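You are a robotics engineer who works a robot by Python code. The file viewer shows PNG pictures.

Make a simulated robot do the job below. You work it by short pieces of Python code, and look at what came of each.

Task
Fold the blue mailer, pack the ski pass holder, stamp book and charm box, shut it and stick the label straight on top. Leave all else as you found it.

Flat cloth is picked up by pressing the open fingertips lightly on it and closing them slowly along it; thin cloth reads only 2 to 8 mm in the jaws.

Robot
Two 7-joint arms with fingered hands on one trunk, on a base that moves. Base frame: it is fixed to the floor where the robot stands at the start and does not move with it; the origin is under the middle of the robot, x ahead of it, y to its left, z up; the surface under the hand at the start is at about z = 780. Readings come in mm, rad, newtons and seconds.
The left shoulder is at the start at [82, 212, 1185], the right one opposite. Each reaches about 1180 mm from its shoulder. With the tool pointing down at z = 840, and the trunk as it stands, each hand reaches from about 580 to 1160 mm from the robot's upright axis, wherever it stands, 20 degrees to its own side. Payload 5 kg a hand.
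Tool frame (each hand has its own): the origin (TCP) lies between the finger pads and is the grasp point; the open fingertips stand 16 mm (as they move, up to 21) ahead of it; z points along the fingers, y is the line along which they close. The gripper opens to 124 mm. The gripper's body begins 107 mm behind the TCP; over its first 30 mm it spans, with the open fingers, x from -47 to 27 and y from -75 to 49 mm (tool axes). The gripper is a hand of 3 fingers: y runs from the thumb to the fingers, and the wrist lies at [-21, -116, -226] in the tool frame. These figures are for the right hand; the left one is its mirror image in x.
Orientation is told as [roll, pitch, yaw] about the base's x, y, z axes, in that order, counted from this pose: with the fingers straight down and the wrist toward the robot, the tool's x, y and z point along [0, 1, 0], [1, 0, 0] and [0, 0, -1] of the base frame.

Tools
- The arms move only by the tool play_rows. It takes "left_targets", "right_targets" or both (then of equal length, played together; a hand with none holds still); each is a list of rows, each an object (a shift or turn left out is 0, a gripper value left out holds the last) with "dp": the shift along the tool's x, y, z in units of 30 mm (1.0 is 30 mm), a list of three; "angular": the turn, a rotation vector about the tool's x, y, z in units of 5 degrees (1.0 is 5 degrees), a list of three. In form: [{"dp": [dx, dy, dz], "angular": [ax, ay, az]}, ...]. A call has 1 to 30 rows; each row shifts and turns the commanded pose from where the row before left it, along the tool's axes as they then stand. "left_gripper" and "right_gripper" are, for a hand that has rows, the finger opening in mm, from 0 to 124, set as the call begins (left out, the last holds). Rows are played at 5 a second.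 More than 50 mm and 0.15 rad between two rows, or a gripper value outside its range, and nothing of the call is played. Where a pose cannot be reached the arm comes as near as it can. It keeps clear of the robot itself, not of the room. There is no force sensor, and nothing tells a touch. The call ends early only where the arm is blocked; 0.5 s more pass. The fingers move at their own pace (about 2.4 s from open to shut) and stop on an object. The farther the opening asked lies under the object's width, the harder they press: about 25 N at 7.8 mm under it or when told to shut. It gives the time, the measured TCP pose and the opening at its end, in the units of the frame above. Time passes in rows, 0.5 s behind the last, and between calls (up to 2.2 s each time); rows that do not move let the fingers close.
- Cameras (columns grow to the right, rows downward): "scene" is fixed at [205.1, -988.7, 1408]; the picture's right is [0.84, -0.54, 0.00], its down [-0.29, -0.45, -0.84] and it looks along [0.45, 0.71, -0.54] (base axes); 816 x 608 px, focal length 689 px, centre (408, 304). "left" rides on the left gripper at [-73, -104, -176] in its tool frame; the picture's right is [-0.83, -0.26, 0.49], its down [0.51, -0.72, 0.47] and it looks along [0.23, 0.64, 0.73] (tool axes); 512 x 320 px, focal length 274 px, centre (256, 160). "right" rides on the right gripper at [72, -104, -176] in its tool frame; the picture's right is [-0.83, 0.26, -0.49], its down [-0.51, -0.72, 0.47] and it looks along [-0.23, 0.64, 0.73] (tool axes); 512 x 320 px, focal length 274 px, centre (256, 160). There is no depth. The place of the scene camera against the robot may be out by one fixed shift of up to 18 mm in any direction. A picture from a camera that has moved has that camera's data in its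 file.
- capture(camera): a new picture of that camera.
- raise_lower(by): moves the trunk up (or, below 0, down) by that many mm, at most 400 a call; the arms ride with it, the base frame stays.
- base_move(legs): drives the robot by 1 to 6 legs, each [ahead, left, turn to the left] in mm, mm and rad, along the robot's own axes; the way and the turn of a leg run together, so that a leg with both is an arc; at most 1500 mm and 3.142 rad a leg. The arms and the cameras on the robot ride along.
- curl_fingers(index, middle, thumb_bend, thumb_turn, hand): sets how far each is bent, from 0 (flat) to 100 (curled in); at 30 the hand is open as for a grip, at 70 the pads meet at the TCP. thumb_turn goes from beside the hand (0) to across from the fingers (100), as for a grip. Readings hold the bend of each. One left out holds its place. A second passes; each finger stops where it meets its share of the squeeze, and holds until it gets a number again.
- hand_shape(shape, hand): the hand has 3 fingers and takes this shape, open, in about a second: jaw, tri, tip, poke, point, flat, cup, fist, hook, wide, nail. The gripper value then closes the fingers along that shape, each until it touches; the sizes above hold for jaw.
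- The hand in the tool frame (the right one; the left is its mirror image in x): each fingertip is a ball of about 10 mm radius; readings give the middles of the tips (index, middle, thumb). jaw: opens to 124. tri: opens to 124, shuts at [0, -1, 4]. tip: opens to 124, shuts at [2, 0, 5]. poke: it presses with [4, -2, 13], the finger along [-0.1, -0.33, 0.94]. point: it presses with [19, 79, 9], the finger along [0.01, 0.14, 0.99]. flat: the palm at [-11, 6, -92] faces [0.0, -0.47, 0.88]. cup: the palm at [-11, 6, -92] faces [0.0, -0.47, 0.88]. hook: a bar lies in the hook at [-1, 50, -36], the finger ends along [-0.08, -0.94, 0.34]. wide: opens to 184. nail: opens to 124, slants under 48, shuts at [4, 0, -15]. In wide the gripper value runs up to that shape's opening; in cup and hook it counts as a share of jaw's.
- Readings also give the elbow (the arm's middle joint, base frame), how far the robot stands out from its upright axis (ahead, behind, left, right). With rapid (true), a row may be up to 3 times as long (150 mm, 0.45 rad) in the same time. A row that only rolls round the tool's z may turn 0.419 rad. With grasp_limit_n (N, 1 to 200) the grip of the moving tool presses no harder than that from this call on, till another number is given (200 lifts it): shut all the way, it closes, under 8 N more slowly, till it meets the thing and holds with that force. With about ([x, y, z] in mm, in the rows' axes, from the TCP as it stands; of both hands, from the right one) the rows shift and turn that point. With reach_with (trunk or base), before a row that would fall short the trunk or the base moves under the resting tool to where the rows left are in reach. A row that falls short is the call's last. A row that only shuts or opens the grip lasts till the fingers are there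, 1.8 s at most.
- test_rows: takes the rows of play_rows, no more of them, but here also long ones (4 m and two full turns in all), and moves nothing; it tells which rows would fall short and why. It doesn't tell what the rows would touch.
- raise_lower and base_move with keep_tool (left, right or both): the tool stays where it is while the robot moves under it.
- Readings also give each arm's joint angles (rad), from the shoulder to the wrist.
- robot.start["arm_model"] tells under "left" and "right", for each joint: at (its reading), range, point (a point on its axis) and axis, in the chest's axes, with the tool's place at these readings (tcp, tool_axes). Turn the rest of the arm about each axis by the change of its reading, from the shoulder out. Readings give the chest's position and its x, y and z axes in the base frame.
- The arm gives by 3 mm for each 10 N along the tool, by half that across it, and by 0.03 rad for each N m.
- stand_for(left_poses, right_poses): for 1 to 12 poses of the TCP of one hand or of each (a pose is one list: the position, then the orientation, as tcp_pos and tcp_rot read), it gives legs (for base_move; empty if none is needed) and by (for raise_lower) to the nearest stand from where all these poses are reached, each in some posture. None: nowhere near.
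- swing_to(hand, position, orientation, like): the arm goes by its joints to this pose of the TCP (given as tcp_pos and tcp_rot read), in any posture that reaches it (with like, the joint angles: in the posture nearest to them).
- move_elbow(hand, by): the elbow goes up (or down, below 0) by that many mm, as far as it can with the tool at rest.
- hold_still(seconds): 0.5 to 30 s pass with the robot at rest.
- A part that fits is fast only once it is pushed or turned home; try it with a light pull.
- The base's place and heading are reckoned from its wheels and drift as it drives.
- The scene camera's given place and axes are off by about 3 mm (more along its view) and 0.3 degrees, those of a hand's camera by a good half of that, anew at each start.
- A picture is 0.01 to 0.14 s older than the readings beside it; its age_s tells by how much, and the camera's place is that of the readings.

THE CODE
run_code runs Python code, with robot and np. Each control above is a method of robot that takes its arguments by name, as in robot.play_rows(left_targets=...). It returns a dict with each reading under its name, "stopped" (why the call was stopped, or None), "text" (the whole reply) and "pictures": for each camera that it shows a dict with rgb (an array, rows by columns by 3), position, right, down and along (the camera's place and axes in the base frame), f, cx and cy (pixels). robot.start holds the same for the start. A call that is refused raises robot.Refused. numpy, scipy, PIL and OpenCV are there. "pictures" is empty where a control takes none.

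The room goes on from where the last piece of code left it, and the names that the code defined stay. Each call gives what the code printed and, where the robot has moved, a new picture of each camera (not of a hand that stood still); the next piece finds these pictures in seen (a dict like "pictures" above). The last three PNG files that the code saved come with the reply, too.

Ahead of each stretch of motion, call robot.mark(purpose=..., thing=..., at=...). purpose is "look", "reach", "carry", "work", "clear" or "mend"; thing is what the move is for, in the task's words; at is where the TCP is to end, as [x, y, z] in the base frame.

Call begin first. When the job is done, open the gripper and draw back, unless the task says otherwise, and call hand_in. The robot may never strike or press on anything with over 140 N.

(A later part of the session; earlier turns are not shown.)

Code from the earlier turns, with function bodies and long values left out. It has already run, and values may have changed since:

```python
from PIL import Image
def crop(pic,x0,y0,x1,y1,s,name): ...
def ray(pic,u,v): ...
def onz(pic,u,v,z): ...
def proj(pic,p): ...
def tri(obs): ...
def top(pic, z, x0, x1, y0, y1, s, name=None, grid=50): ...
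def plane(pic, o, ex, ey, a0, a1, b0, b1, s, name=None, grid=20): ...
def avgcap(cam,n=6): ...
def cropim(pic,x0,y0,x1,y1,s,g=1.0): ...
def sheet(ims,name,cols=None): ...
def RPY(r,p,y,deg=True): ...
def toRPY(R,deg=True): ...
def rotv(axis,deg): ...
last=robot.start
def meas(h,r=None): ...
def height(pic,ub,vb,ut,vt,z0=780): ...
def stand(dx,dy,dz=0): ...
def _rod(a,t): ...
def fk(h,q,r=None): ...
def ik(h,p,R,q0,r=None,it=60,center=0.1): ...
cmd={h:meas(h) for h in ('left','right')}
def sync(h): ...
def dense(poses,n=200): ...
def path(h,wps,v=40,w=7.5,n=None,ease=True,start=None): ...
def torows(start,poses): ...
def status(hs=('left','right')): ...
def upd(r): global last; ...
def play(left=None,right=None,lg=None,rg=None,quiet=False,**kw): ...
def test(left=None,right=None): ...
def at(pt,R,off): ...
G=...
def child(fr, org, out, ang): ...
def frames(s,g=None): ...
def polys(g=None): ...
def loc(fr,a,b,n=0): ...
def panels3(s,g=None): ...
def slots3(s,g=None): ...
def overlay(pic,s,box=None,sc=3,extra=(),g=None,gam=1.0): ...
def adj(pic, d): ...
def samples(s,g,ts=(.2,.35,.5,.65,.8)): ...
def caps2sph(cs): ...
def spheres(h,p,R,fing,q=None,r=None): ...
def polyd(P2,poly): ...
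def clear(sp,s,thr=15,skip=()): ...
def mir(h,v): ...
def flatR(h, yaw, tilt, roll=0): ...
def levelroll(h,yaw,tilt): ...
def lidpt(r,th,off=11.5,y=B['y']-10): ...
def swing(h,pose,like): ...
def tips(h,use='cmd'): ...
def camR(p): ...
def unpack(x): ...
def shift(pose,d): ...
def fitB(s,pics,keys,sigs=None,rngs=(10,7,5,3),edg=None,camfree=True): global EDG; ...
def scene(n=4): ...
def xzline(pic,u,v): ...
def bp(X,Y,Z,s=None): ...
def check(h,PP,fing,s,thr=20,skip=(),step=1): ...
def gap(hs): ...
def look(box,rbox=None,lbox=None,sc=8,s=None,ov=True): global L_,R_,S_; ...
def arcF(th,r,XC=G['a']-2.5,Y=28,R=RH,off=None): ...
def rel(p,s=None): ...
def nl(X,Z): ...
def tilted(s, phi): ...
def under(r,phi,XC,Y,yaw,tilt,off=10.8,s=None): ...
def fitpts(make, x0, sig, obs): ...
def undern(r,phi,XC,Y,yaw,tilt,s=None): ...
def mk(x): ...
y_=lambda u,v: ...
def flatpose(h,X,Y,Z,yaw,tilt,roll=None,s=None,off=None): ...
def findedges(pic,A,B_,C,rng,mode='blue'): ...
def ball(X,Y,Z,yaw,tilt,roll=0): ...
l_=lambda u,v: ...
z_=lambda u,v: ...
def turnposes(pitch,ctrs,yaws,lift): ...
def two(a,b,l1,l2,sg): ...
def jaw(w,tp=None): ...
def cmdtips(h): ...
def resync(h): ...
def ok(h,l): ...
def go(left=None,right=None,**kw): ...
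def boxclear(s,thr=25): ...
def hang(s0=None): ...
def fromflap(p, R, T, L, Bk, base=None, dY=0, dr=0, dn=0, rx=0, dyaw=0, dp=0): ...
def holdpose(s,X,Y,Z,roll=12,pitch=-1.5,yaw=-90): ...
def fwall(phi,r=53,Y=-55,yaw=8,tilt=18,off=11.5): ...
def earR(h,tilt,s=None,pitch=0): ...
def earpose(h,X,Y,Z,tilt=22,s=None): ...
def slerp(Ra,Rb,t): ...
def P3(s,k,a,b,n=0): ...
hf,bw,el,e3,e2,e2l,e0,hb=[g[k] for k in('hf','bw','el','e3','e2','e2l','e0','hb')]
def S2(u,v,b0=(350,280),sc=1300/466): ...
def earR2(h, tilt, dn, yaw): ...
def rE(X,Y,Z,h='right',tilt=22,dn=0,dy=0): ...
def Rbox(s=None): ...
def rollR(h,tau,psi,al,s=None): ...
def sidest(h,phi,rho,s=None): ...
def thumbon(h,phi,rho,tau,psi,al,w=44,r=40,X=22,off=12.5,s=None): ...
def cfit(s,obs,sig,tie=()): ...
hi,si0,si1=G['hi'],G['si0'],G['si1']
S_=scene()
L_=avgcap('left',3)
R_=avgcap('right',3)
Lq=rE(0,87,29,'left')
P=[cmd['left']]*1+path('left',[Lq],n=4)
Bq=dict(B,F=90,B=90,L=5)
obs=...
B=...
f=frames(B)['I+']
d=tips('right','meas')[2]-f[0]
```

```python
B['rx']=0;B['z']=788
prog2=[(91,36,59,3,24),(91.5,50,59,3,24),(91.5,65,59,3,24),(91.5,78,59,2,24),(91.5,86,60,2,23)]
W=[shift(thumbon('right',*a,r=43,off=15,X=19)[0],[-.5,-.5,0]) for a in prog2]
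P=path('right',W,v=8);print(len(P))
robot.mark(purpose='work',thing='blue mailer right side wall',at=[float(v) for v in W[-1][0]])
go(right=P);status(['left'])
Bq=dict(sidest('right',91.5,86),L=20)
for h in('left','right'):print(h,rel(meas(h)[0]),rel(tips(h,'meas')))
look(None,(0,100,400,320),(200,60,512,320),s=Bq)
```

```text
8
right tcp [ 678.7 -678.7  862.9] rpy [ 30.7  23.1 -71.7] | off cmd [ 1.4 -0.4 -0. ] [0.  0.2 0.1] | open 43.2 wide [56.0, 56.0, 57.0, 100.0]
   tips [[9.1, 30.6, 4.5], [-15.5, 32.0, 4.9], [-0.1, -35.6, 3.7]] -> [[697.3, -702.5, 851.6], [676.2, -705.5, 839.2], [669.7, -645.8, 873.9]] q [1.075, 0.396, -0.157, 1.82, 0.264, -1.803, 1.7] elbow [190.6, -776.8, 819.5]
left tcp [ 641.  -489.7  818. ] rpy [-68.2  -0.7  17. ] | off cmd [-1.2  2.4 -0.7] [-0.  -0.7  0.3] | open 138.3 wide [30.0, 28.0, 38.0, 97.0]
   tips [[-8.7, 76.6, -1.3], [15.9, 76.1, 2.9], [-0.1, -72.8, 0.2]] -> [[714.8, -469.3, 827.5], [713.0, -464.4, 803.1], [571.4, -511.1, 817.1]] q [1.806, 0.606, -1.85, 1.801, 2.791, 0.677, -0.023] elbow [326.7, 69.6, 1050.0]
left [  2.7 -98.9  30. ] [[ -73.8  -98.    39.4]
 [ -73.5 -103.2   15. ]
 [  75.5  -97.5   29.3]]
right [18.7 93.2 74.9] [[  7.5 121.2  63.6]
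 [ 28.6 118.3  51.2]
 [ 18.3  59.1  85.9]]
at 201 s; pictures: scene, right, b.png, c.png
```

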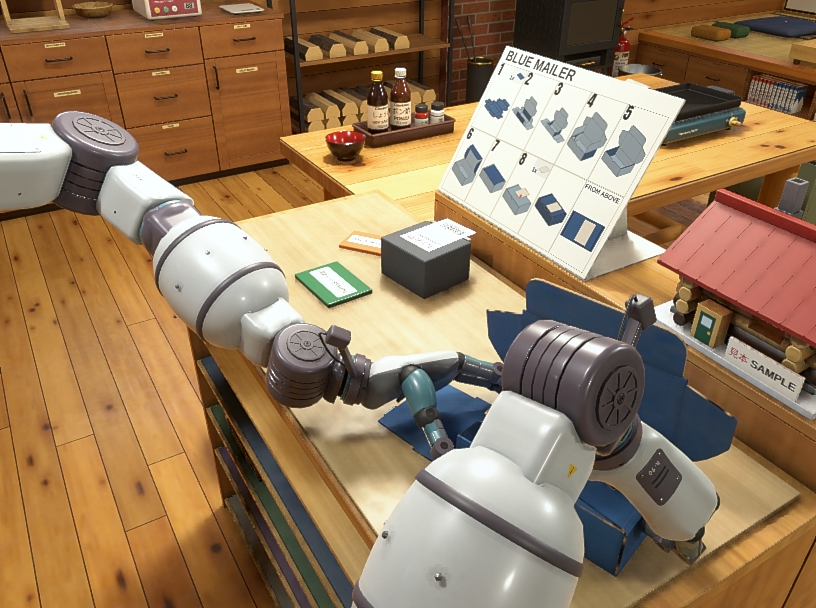

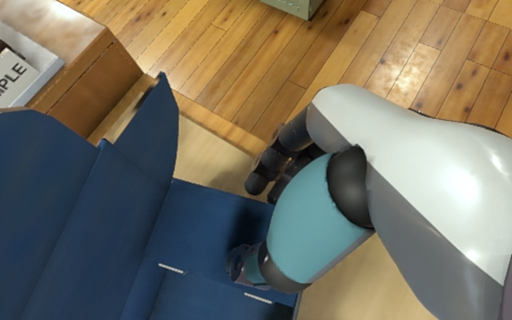

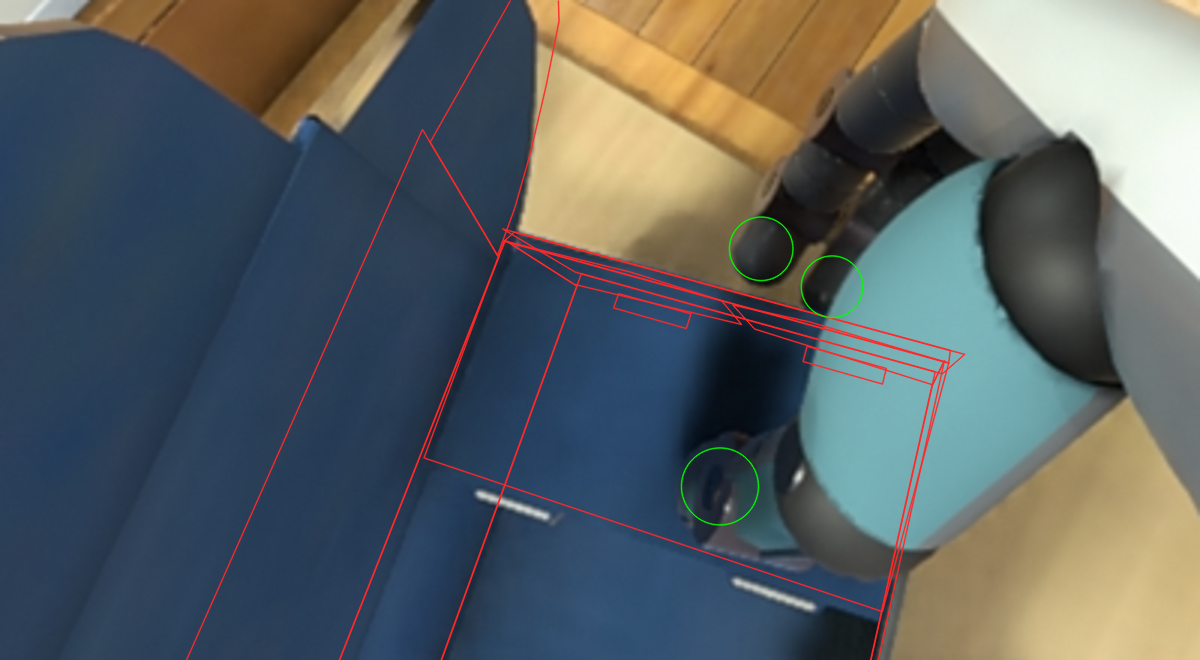

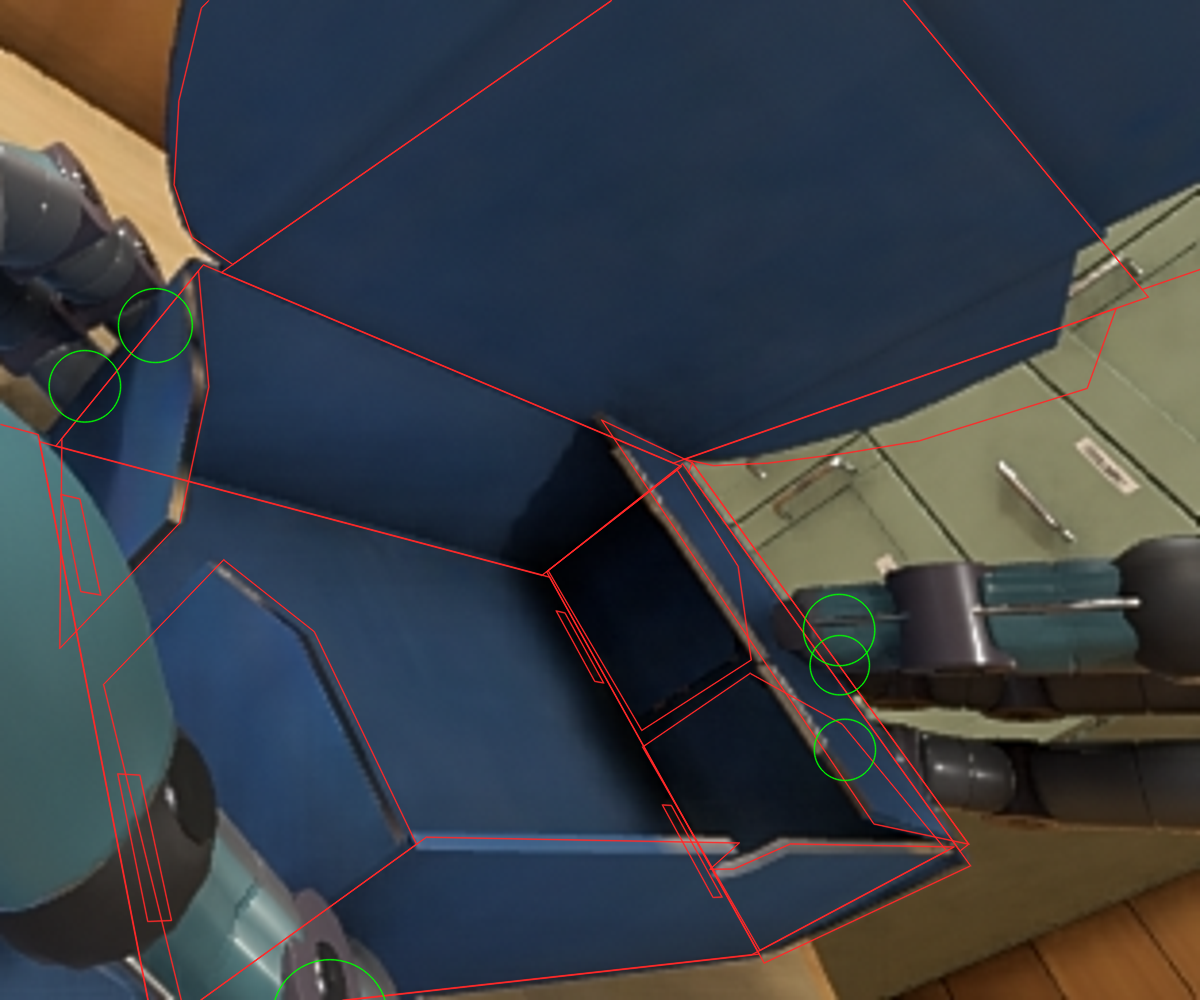

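```python
B=dict(Bq,L=13)
MID=np.array([-15.5,32,4.9])
def midat(Y,Z,tau,al,X=29,h='right',s=None): return at(bp(X,Y*(1 if h=='right' else -1),Z,s),rollR(h,tau,0,al,s),mir(h,MID))
W=[midat(119,44,61,20),midat(119,36,62,15),midat(119,29,62,10)]
for w_ in W: print(rel(w_[0]+w_[1]@[0,-34,3.5]))
P=path('right',W,v=6);print(len(P))
go(left=[cmd['left']],right=P,lg=137)
for h in('left','right'):print(h,rel(meas(h)[0]),rel(tips(h,'meas')))
Bq=dict(sidest('right',91,133),L=15)
look(None,(100,140,400,320),(260,120,512,320),s=Bq)
```

```text
[16.1 60.  74.8]
[16.  57.5 61.3]
[16.  55.5 48.8]
6
left tcp [ 642.5 -491.9  818.1] rpy [-68.1  -0.3  17. ] | off cmd [ 0.3  0.2 -0.6] [-0.  -0.4  0.3] | open 138.6 wide [28.0, 28.0, 38.0, 97.0]
   tips [[-8.0, 78.9, -1.9], [14.3, 74.7, 4.2], [-1.1, -76.3, -0.8]] -> [[718.3, -470.0, 826.7], [713.6, -468.6, 803.7], [569.4, -513.9, 819.0]] q [1.808, 0.602, -1.85, 1.799, 2.798, 0.677, -0.023] elbow [327.8, 67.4, 1050.2]
right tcp [ 680.4 -673.1  834. ] rpy [ 28.2  10.1 -73.5] | off cmd [1.6 1.7 0. ] [ 0.2 -0.1  0.4] | open 43.3 wide [56.0, 56.0, 56.0, 100.0]
   tips [[9.1, 30.6, 4.5], [-15.5, 32.0, 4.9], [0.5, -31.8, 3.4]] -> [[698.7, -699.1, 828.9], [677.9, -704.6, 816.9], [673.3, -642.0, 836.9]] q [1.065, 0.426, -0.316, 1.824, 0.068, -1.772, 1.728] elbow [181.4, -787.5, 821.7]
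left [  1.9 -96.3  30.1] [[-77.  -96.4  38.6]
 [-72.8 -99.   15.6]
 [ 78.2 -95.4  31.1]]
right [15.6 88.3 46. ] [[  5.2 118.4  41. ]
 [ 26.7 117.8  28.9]
 [ 13.8  56.5  48.9]]
at 202 s; pictures: scene, right, b.png, c.png
```

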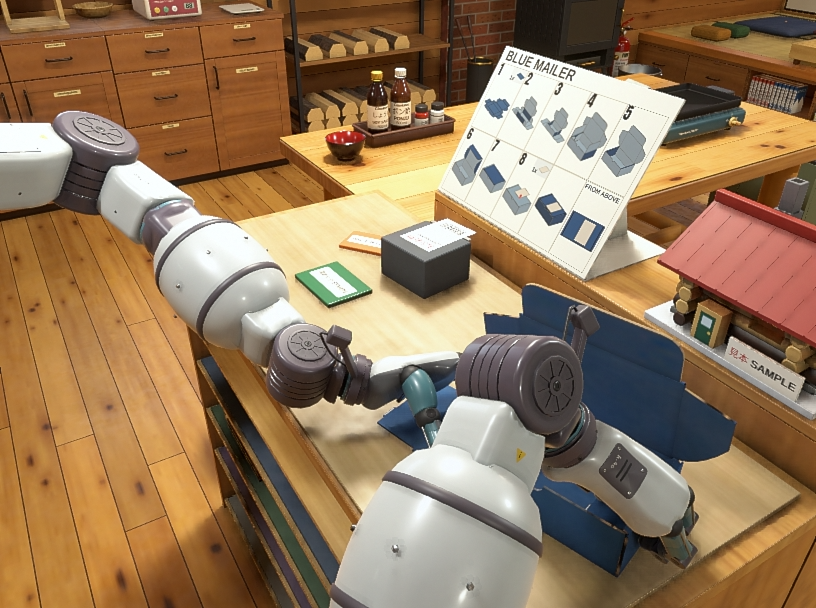

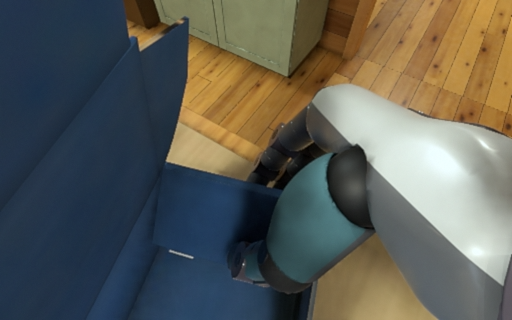

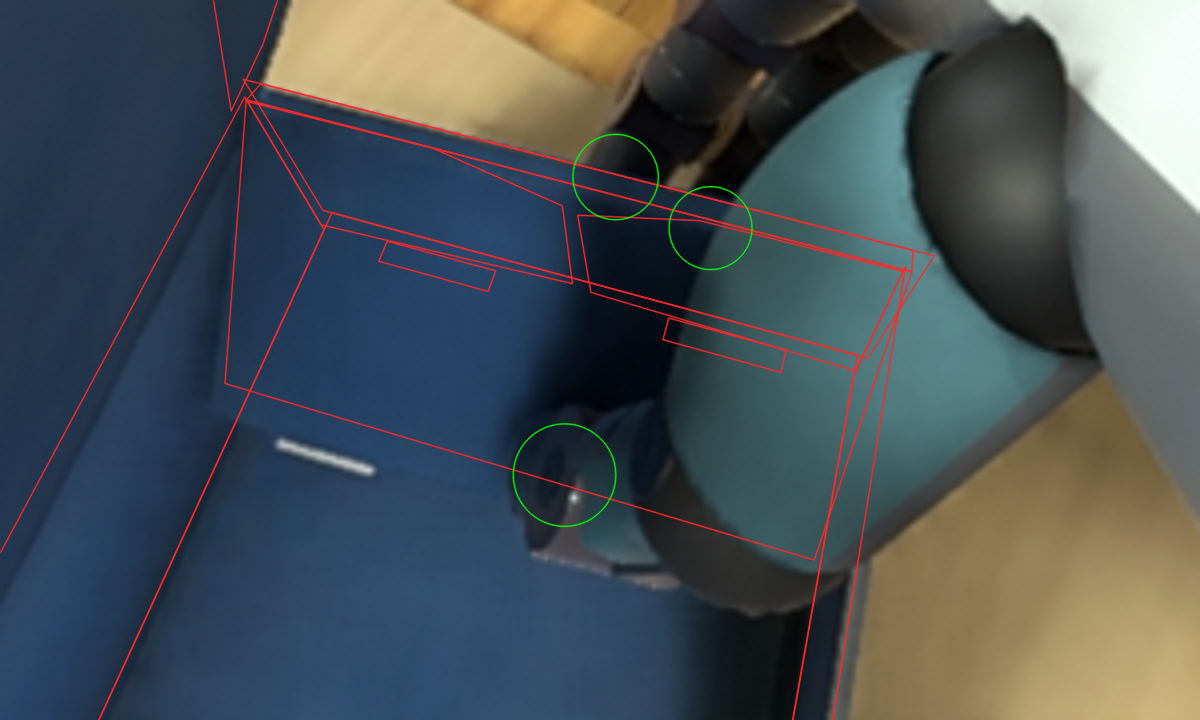

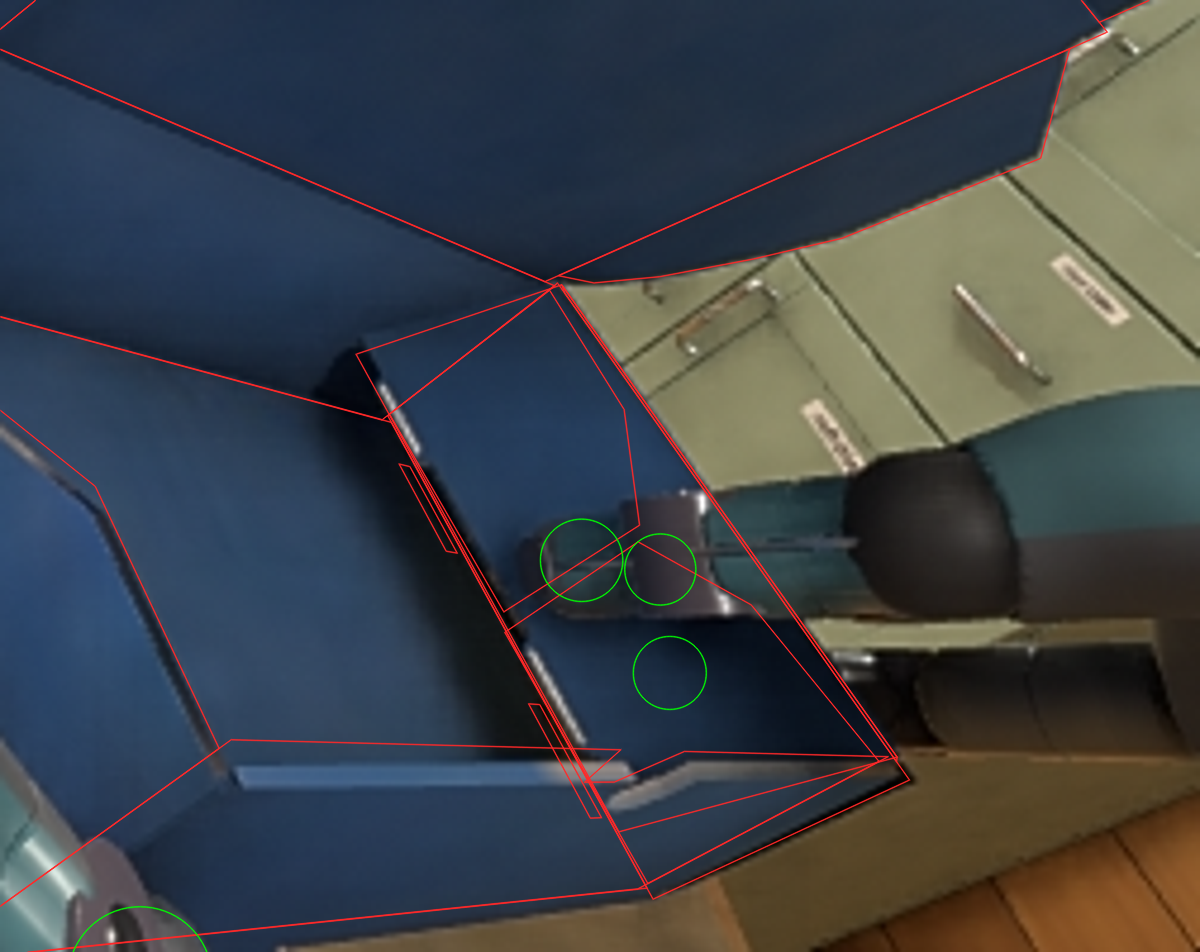

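```python
def pinchat(w,Z,tau,al,X=29,Y=119.5,h='right',s=None): return at(bp(X,Y*(1 if h=='right' else -1),Z,s),rollR(h,tau,0,al,s),mir(h,np.array([-15.5,w/2+10,4.9])))
for w,Z,al in ((31,24,7),(18,21,3.5)):
    P=path('right',[pinchat(w,Z,62,al)],n=4,ease=False);go(right=P,rg=w,quiet=True)
    print(last['right_opening'],rel(tips('right','meas')).round(1).tolist())
status()
Bq=dict(sidest('right',90,168),L=15)
look(None,(100,140,400,320),(260,120,512,320),s=Bq)
```

```text
35.6 [[6.1, 119.0, 35.1], [26.6, 120.5, 22.7], [14.6, 67.3, 38.6]]
22.3 [[6.6, 118.1, 32.3], [27.6, 120.4, 21.4], [15.1, 87.0, 30.7]]
left tcp [ 642.7 -492.   818.1] rpy [-68.1  -0.1  16.9] | off cmd [ 0.5  0.1 -0.6] [-0.  -0.1  0.2] | open 137.2 wide [27.0, 29.0, 38.0, 97.0]
   tips [[-8.6, 79.4, -1.5], [14.3, 74.7, 4.2], [-0.4, -77.4, -1.1]] -> [[719.2, -470.7, 826.8], [713.8, -468.9, 803.4], [568.4, -513.7, 818.7]] q [1.808, 0.604, -1.85, 1.799, 2.8, 0.672, -0.021] elbow [327.8, 67.4, 1050.2]
right tcp [ 683.9 -686.6  820.2] rpy [ 28.3   3.6 -73.9] | off cmd [ 1.8 -0.5 -1.5] [ 0.1 -0.2  0.1] | open 22.3 wide [68.0, 65.0, 64.0, 100.0]
   tips [[8.8, 15.9, 3.5], [-14.8, 18.8, 3.0], [-0.4, -15.1, 2.6]] -> [[697.4, -699.3, 820.3], [677.8, -707.3, 809.4], [680.5, -671.7, 818.7]] q [1.047, 0.449, -0.37, 1.817, -0.031, -1.724, 1.735] elbow [178.1, -794.3, 817.3]
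at 205 s; pictures: scene, right, b.png, c.png
```

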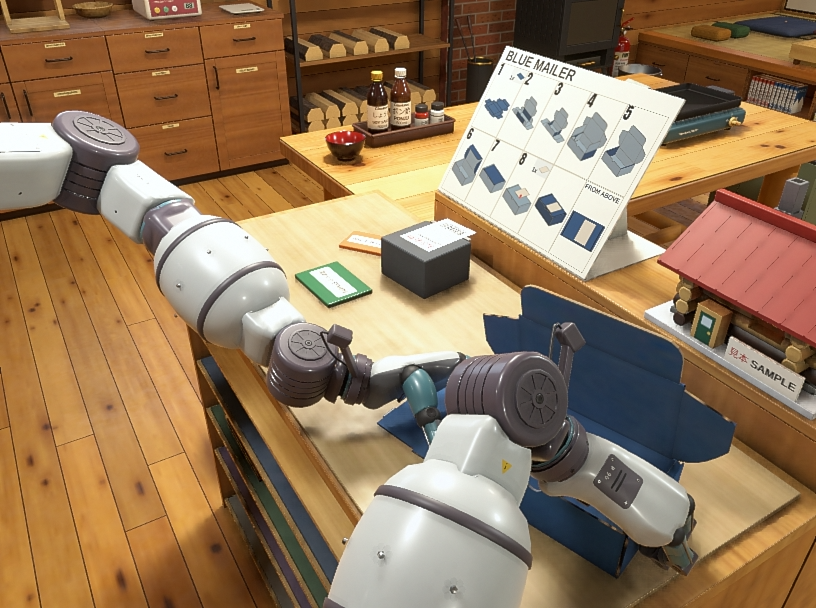

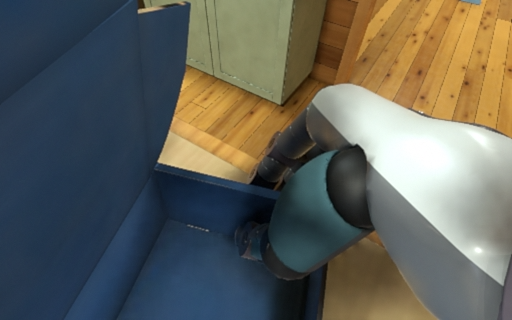

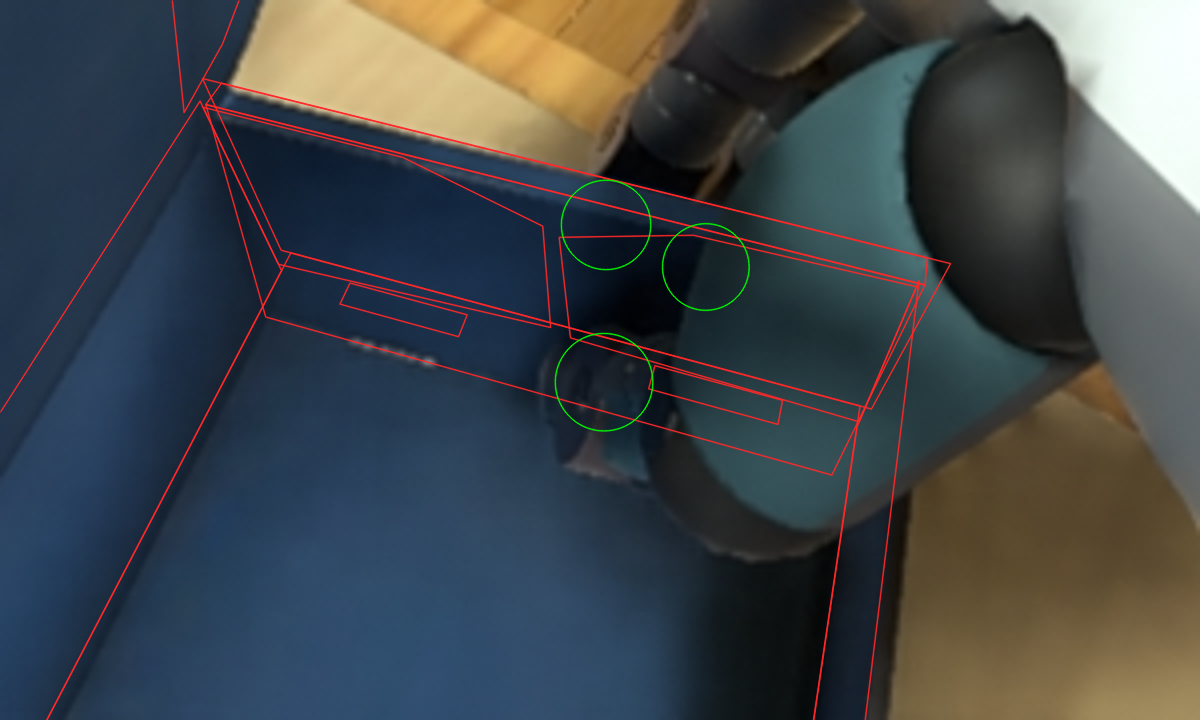

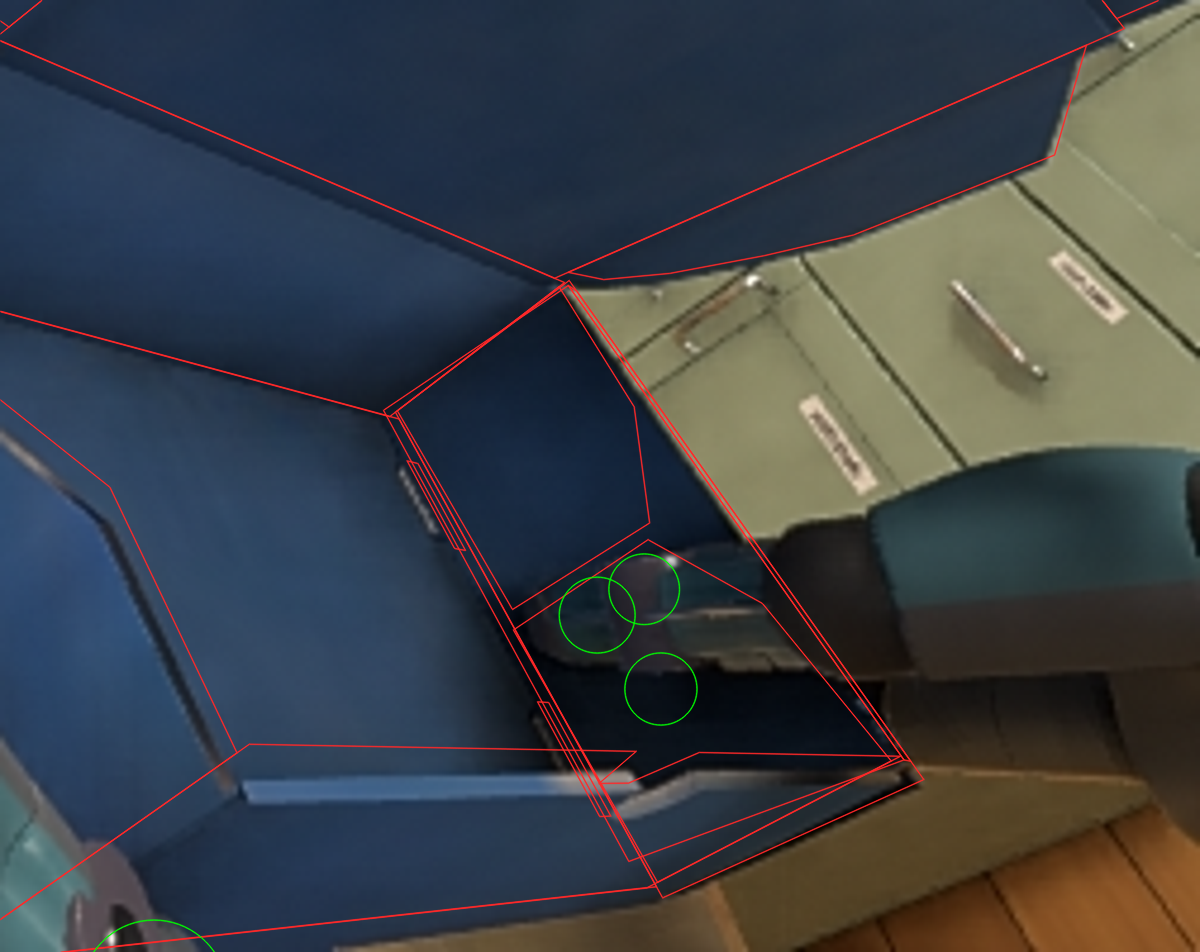

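```python
P=path('right',[pinchat(7,20,62,0)],n=3,ease=False);P+=[P[-1]]*3
r=go(right=P,rg=0,grasp_limit_n=30);print([l for l in r['text'].split('\n') if 'click' in l.lower() or 'sound' in l.lower() or 'hear' in l.lower()])
print(rel(tips('right','meas')).round(1).tolist())
Bq=dict(sidest('right',90,180),L=15)
look(None,(100,140,400,320),(300,160,480,320),s=Bq,ov=False);print(r['text'][-600:])
```

```text
right tcp [ 684.1 -689.5  819.8] rpy [ 28.1  -0.1 -73.6] | off cmd [0.7 1.2 0.2] [-0.1  0.   0.3] | open 13.3 wide [70.0, 68.0, 67.0, 100.0]
   tips [[8.2, 13.4, 3.6], [-15.9, 14.0, 3.1], [1.1, -12.7, 1.6]] -> [[696.4, -699.8, 820.5], [676.0, -706.5, 809.6], [682.2, -676.8, 818.9]] q [1.049, 0.459, -0.401, 1.817, -0.082, -1.717, 1.731] elbow [175.8, -798.8, 820.6]
[]
[[7.6, 118.4, 32.5], [29.1, 119.1, 21.6], [14.9, 92.4, 30.9]]
.001, -1.285]
right_opening: 13.3
right_shape: wide
right_bend: [70.0, 68.0, 67.0, 100.0]
right_fingertips: [[8.2, 13.4, 3.6], [-15.9, 14.0, 3.1], [1.1, -12.7, 1.6]]
right_joint angles: [1.049, 0.459, -0.401, 1.817, -0.082, -1.717, 1.731]
right_elbow: [175.8, -798.8, 820.6]
right joints allow a turn about the tool's z of: [0.524, -1.92]
trunk travel left (down, up): [-379.0, 184.0]
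robot x, y, heading: [-146.3, -387.8, -0.0]
stands out: [881.0, 277.0, 540.0, 501.0]
chest position: [-81.4, -386.7, 1195.1]
chest axes: [[0.8576, -0.0018, -0.5143], [0.002, 1.0, -0.0001], [0.5143, -0.0009, 0.8576]]
at 207 s; pictures: scene, right, b.png, c.png
```

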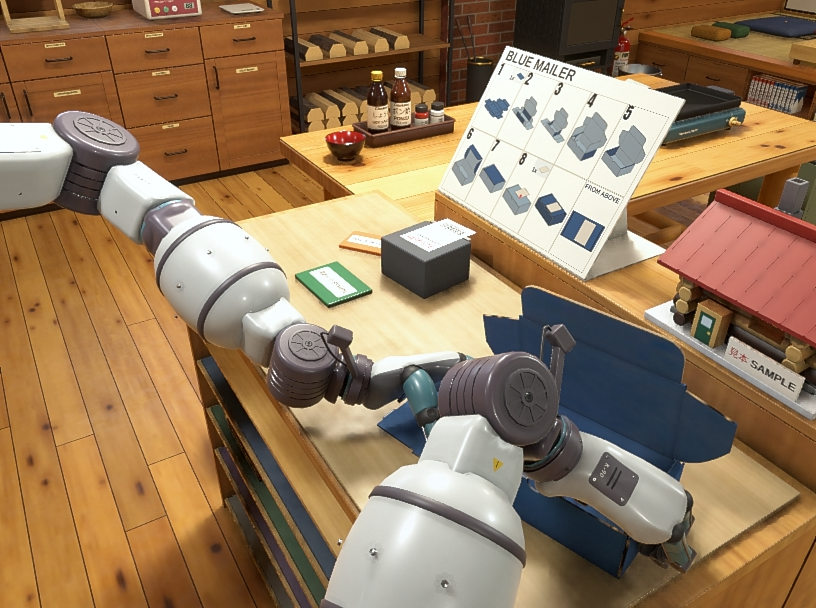

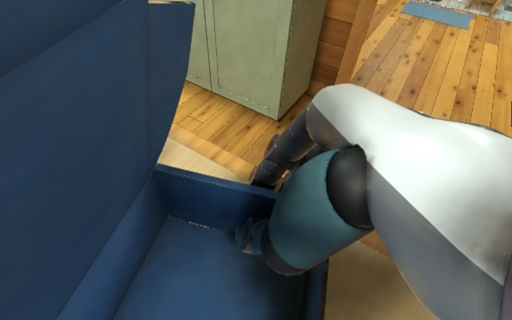

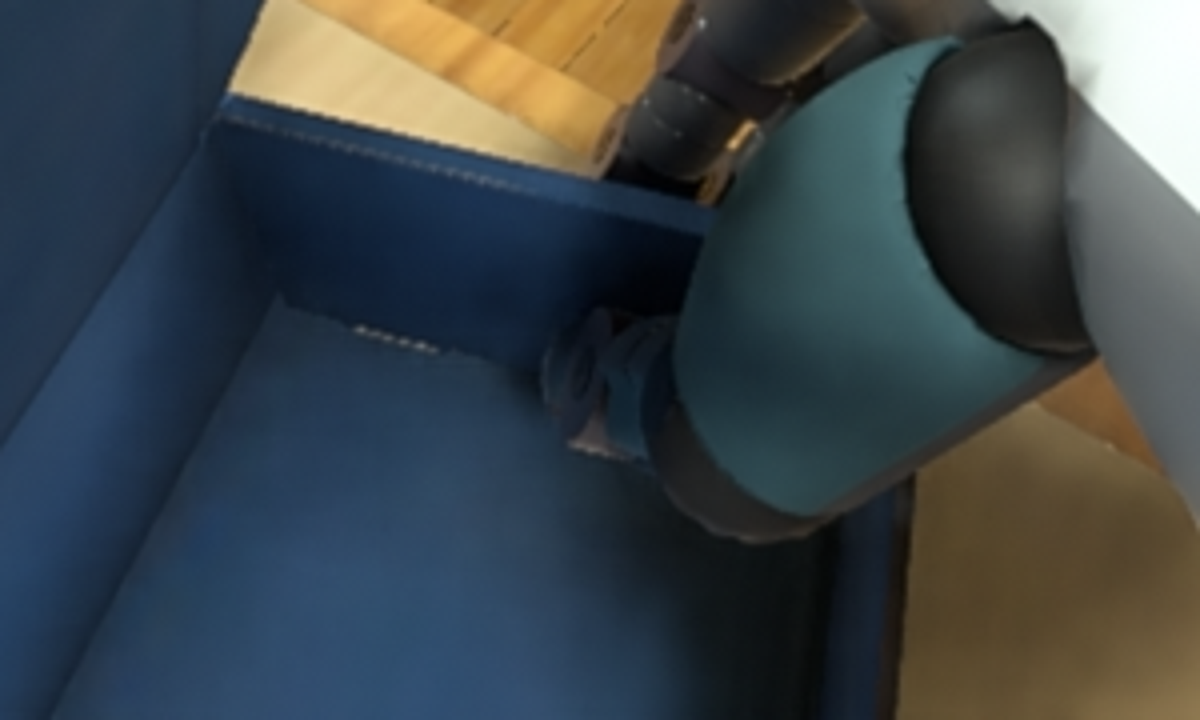

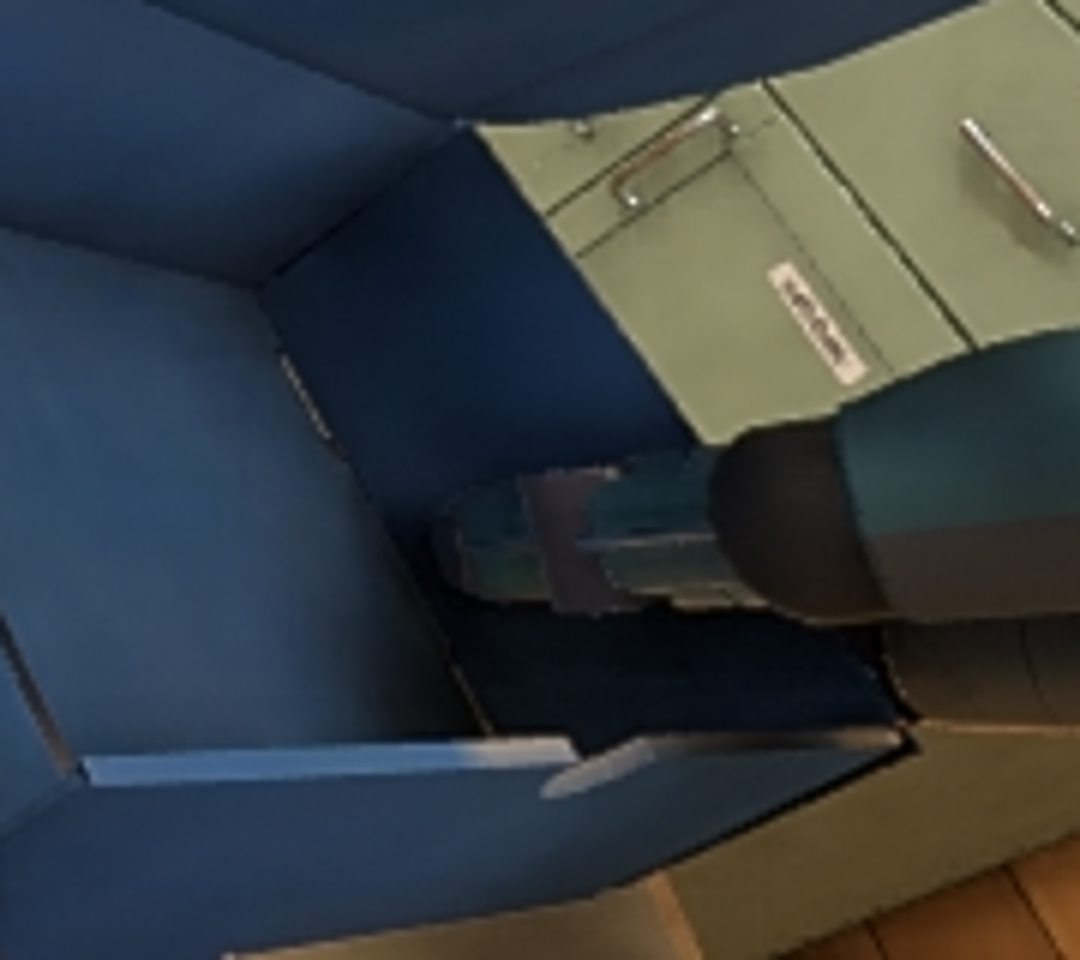

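```python
r=upd(robot.hold_still(seconds=.5));status();print(rel(tips('right','meas')).round(1).tolist())
R_=avgcap('right',6);L_=avgcap('left',6)
overlay(R_,Bq,(140,150,290,260),8,gam=.6).save('b.png');overlay(L_,Bq,(330,170,470,310),8,gam=.6).save('c.png')
cropim(R_,140,150,290,260,8,.6).save('a.png')
```

```text
left tcp [ 641.4 -492.2  816.8] rpy [-68.1  -0.2  16.7] | off cmd [-0.8 -0.1 -1.9] [-0.1 -0.3  0.1] | open 136.8 wide [27.0, 29.0, 38.0, 97.0]
   tips [[-8.2, 80.7, -2.1], [14.9, 75.2, 4.2], [-0.7, -77.1, -1.0]] -> [[719.0, -470.0, 825.5], [713.0, -469.0, 801.7], [567.4, -513.8, 817.5]] q [1.808, 0.602, -1.85, 1.798, 2.796, 0.668, -0.021] elbow [324.6, 67.4, 1050.8]
right tcp [ 684.2 -689.7  819.8] rpy [ 28.   -0.1 -73.8] | off cmd [0.8 1.  0.2] [-0.1  0.   0.1] | open 13.3 wide [70.0, 68.0, 67.0, 100.0]
   tips [[8.2, 13.4, 3.6], [-15.9, 14.0, 3.1], [1.1, -12.7, 1.6]] -> [[696.5, -700.1, 820.5], [676.0, -706.7, 809.6], [682.3, -677.0, 818.9]] q [1.049, 0.459, -0.401, 1.815, -0.082, -1.717, 1.731] elbow [175.8, -798.8, 820.6]
[[7.6, 118.7, 32.5], [29.1, 119.3, 21.7], [14.9, 92.6, 30.9]]
at 207 s; pictures: scene, b.png, c.png, a.png
```

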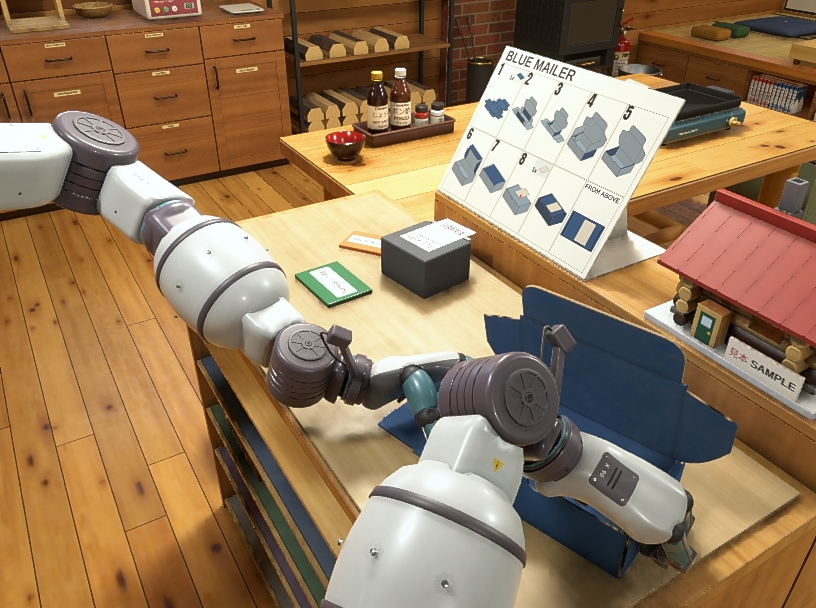

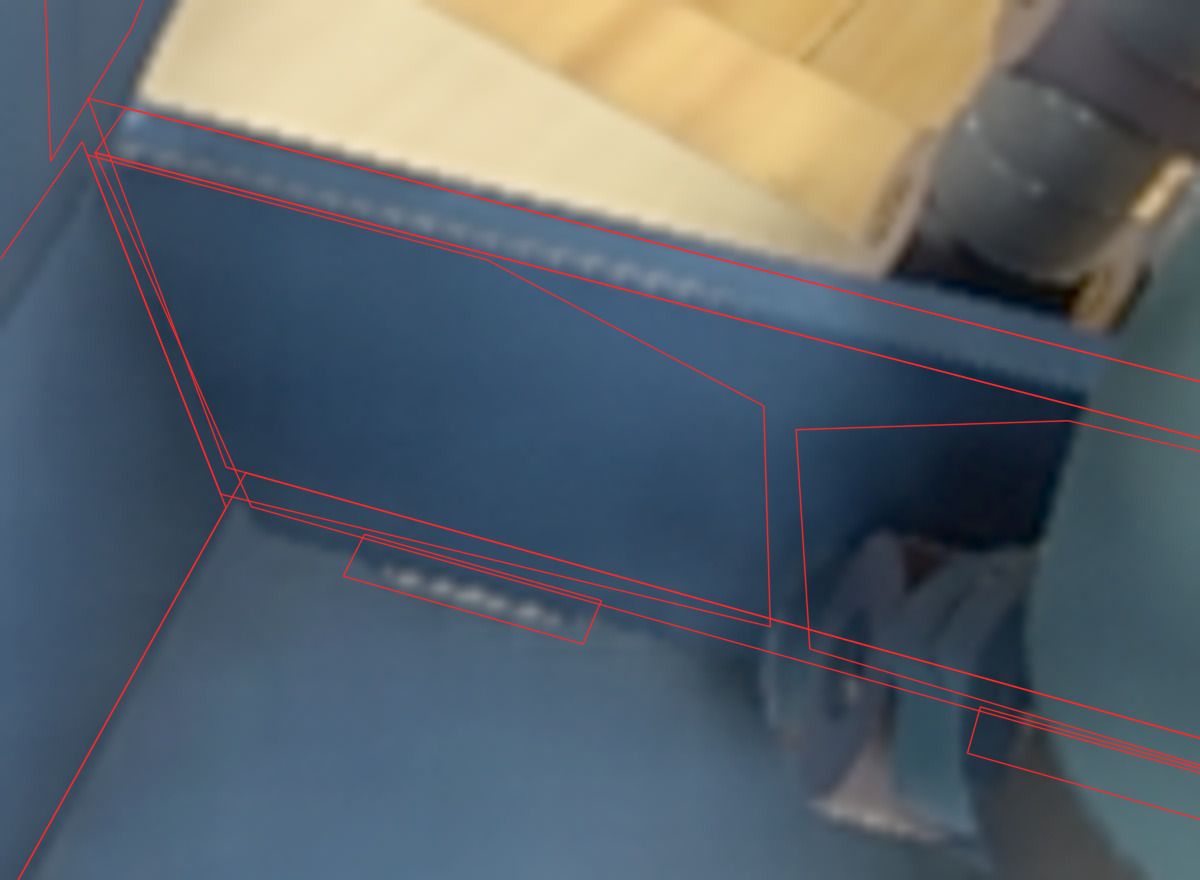

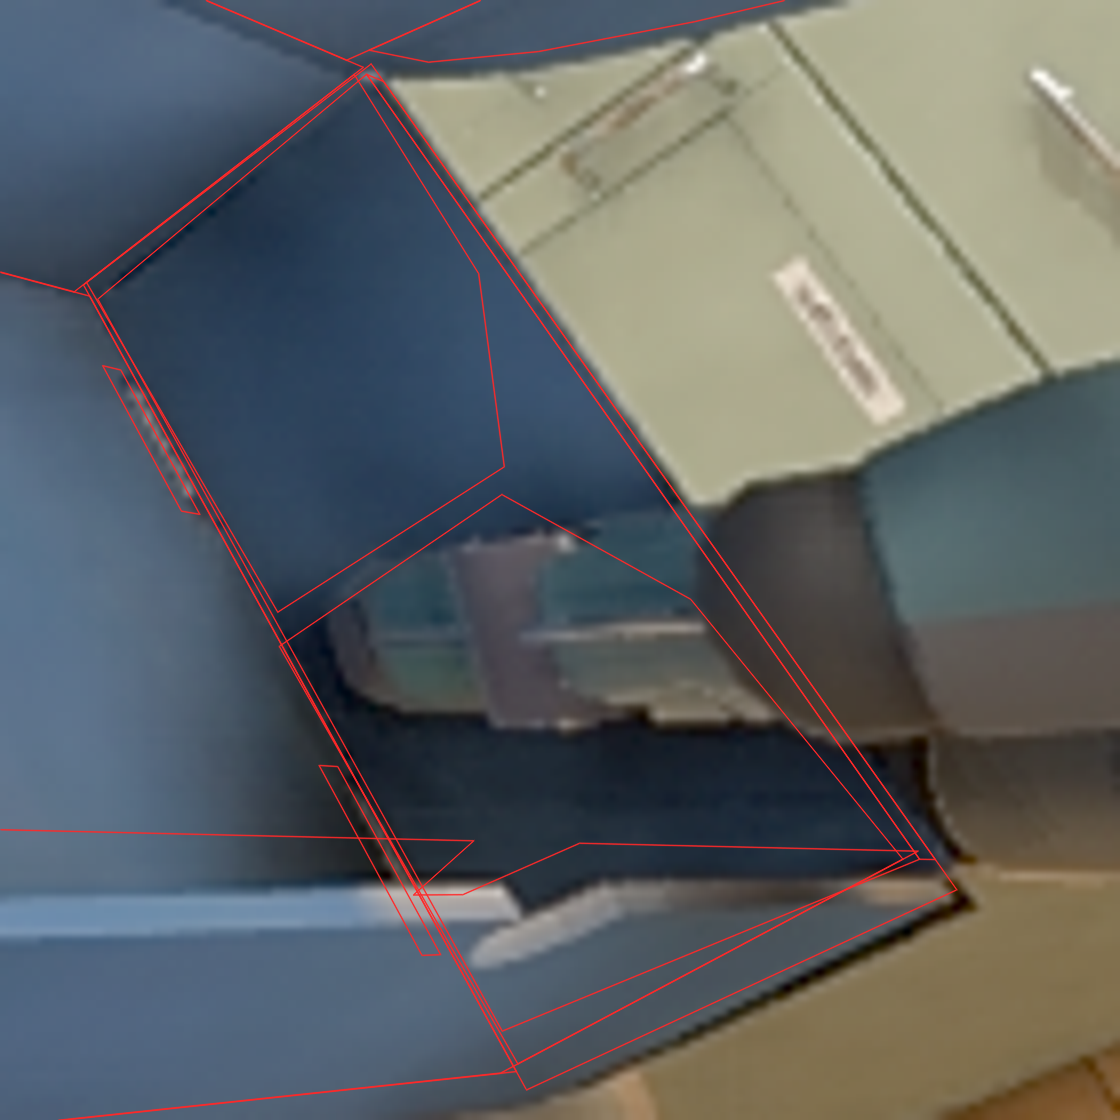

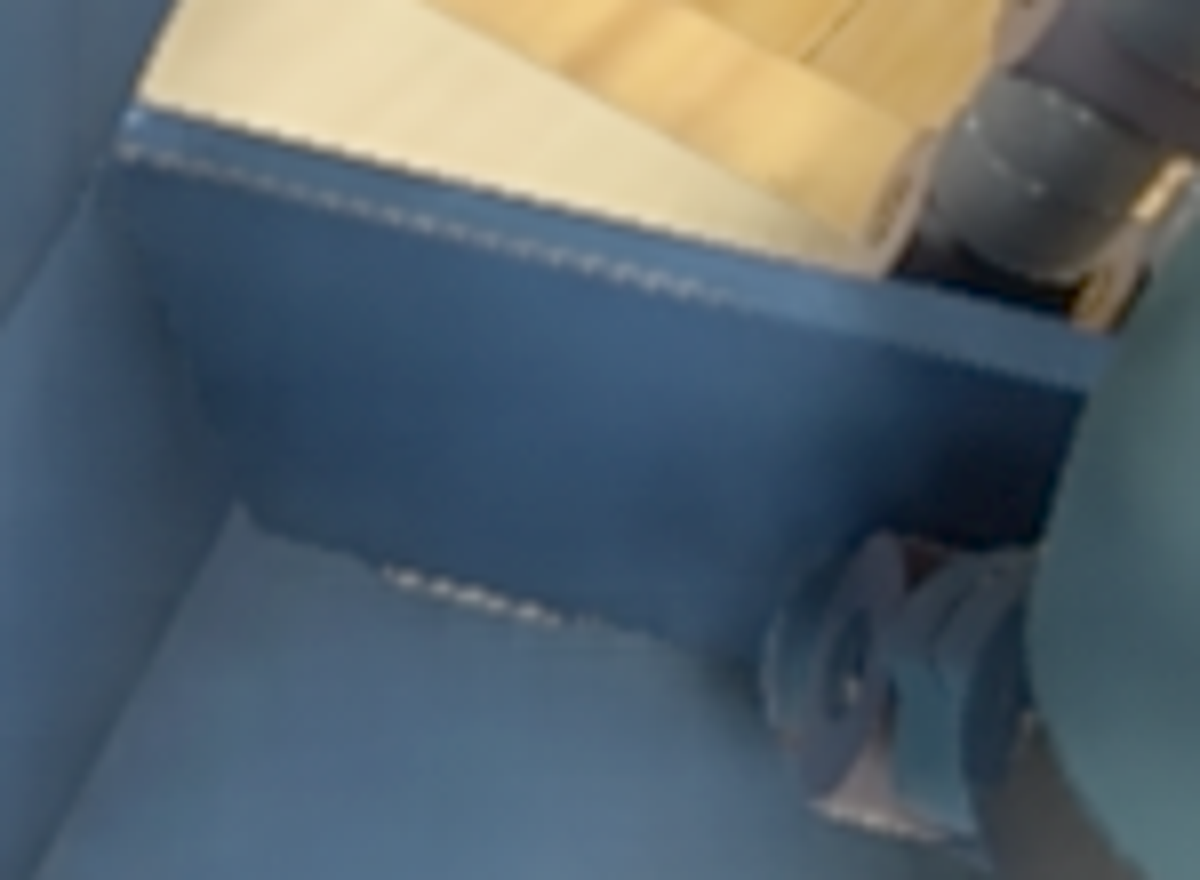

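```python
R0_,L0_=R_,L_
c=cmd['right']
dnp=shift(pinchat(7,20,62,-4),[0,0,-4.5])
P=path('right',[dnp],n=3)+[dnp]
r=go(right=P);print(sorted(k for k in r if not k.startswith(('left','right'))))
R_=avgcap('right',6);L_=avgcap('left',6)
cropim(R_,140,150,290,260,8,.6).save('a.png');
im=Image.new('RGB',(1200,720));im.paste(cropim(L0_,330,195,390,267,10,.6),(0,0));im.paste(cropim(L_,330,195,390,267,10,.6),(600,0));im.save('b.png')
```

```text
right tcp [ 684.2 -688.9  819. ] rpy [ 28.5  -4.  -73.7] | off cmd [1.  1.  4.9] [ 0.2 -0.4  0.2] | open 13.7 wide [69.0, 69.0, 67.0, 100.0]
   tips [[9.3, 13.4, 4.1], [-15.4, 14.4, 2.8], [0.9, -10.2, 2.5]] -> [[697.7, -698.8, 820.8], [676.7, -706.8, 810.2], [683.3, -678.7, 816.5]] q [1.051, 0.471, -0.447, 1.819, -0.136, -1.709, 1.751] elbow [175.0, -801.0, 822.2]
['chest axes', 'chest position', 'pictures', 'robot x, y, heading', 'stands out', 'stopped', 'text', 'time', 'trunk travel left (down, up)']
at 208 s; pictures: scene, right, a.png, b.png
```

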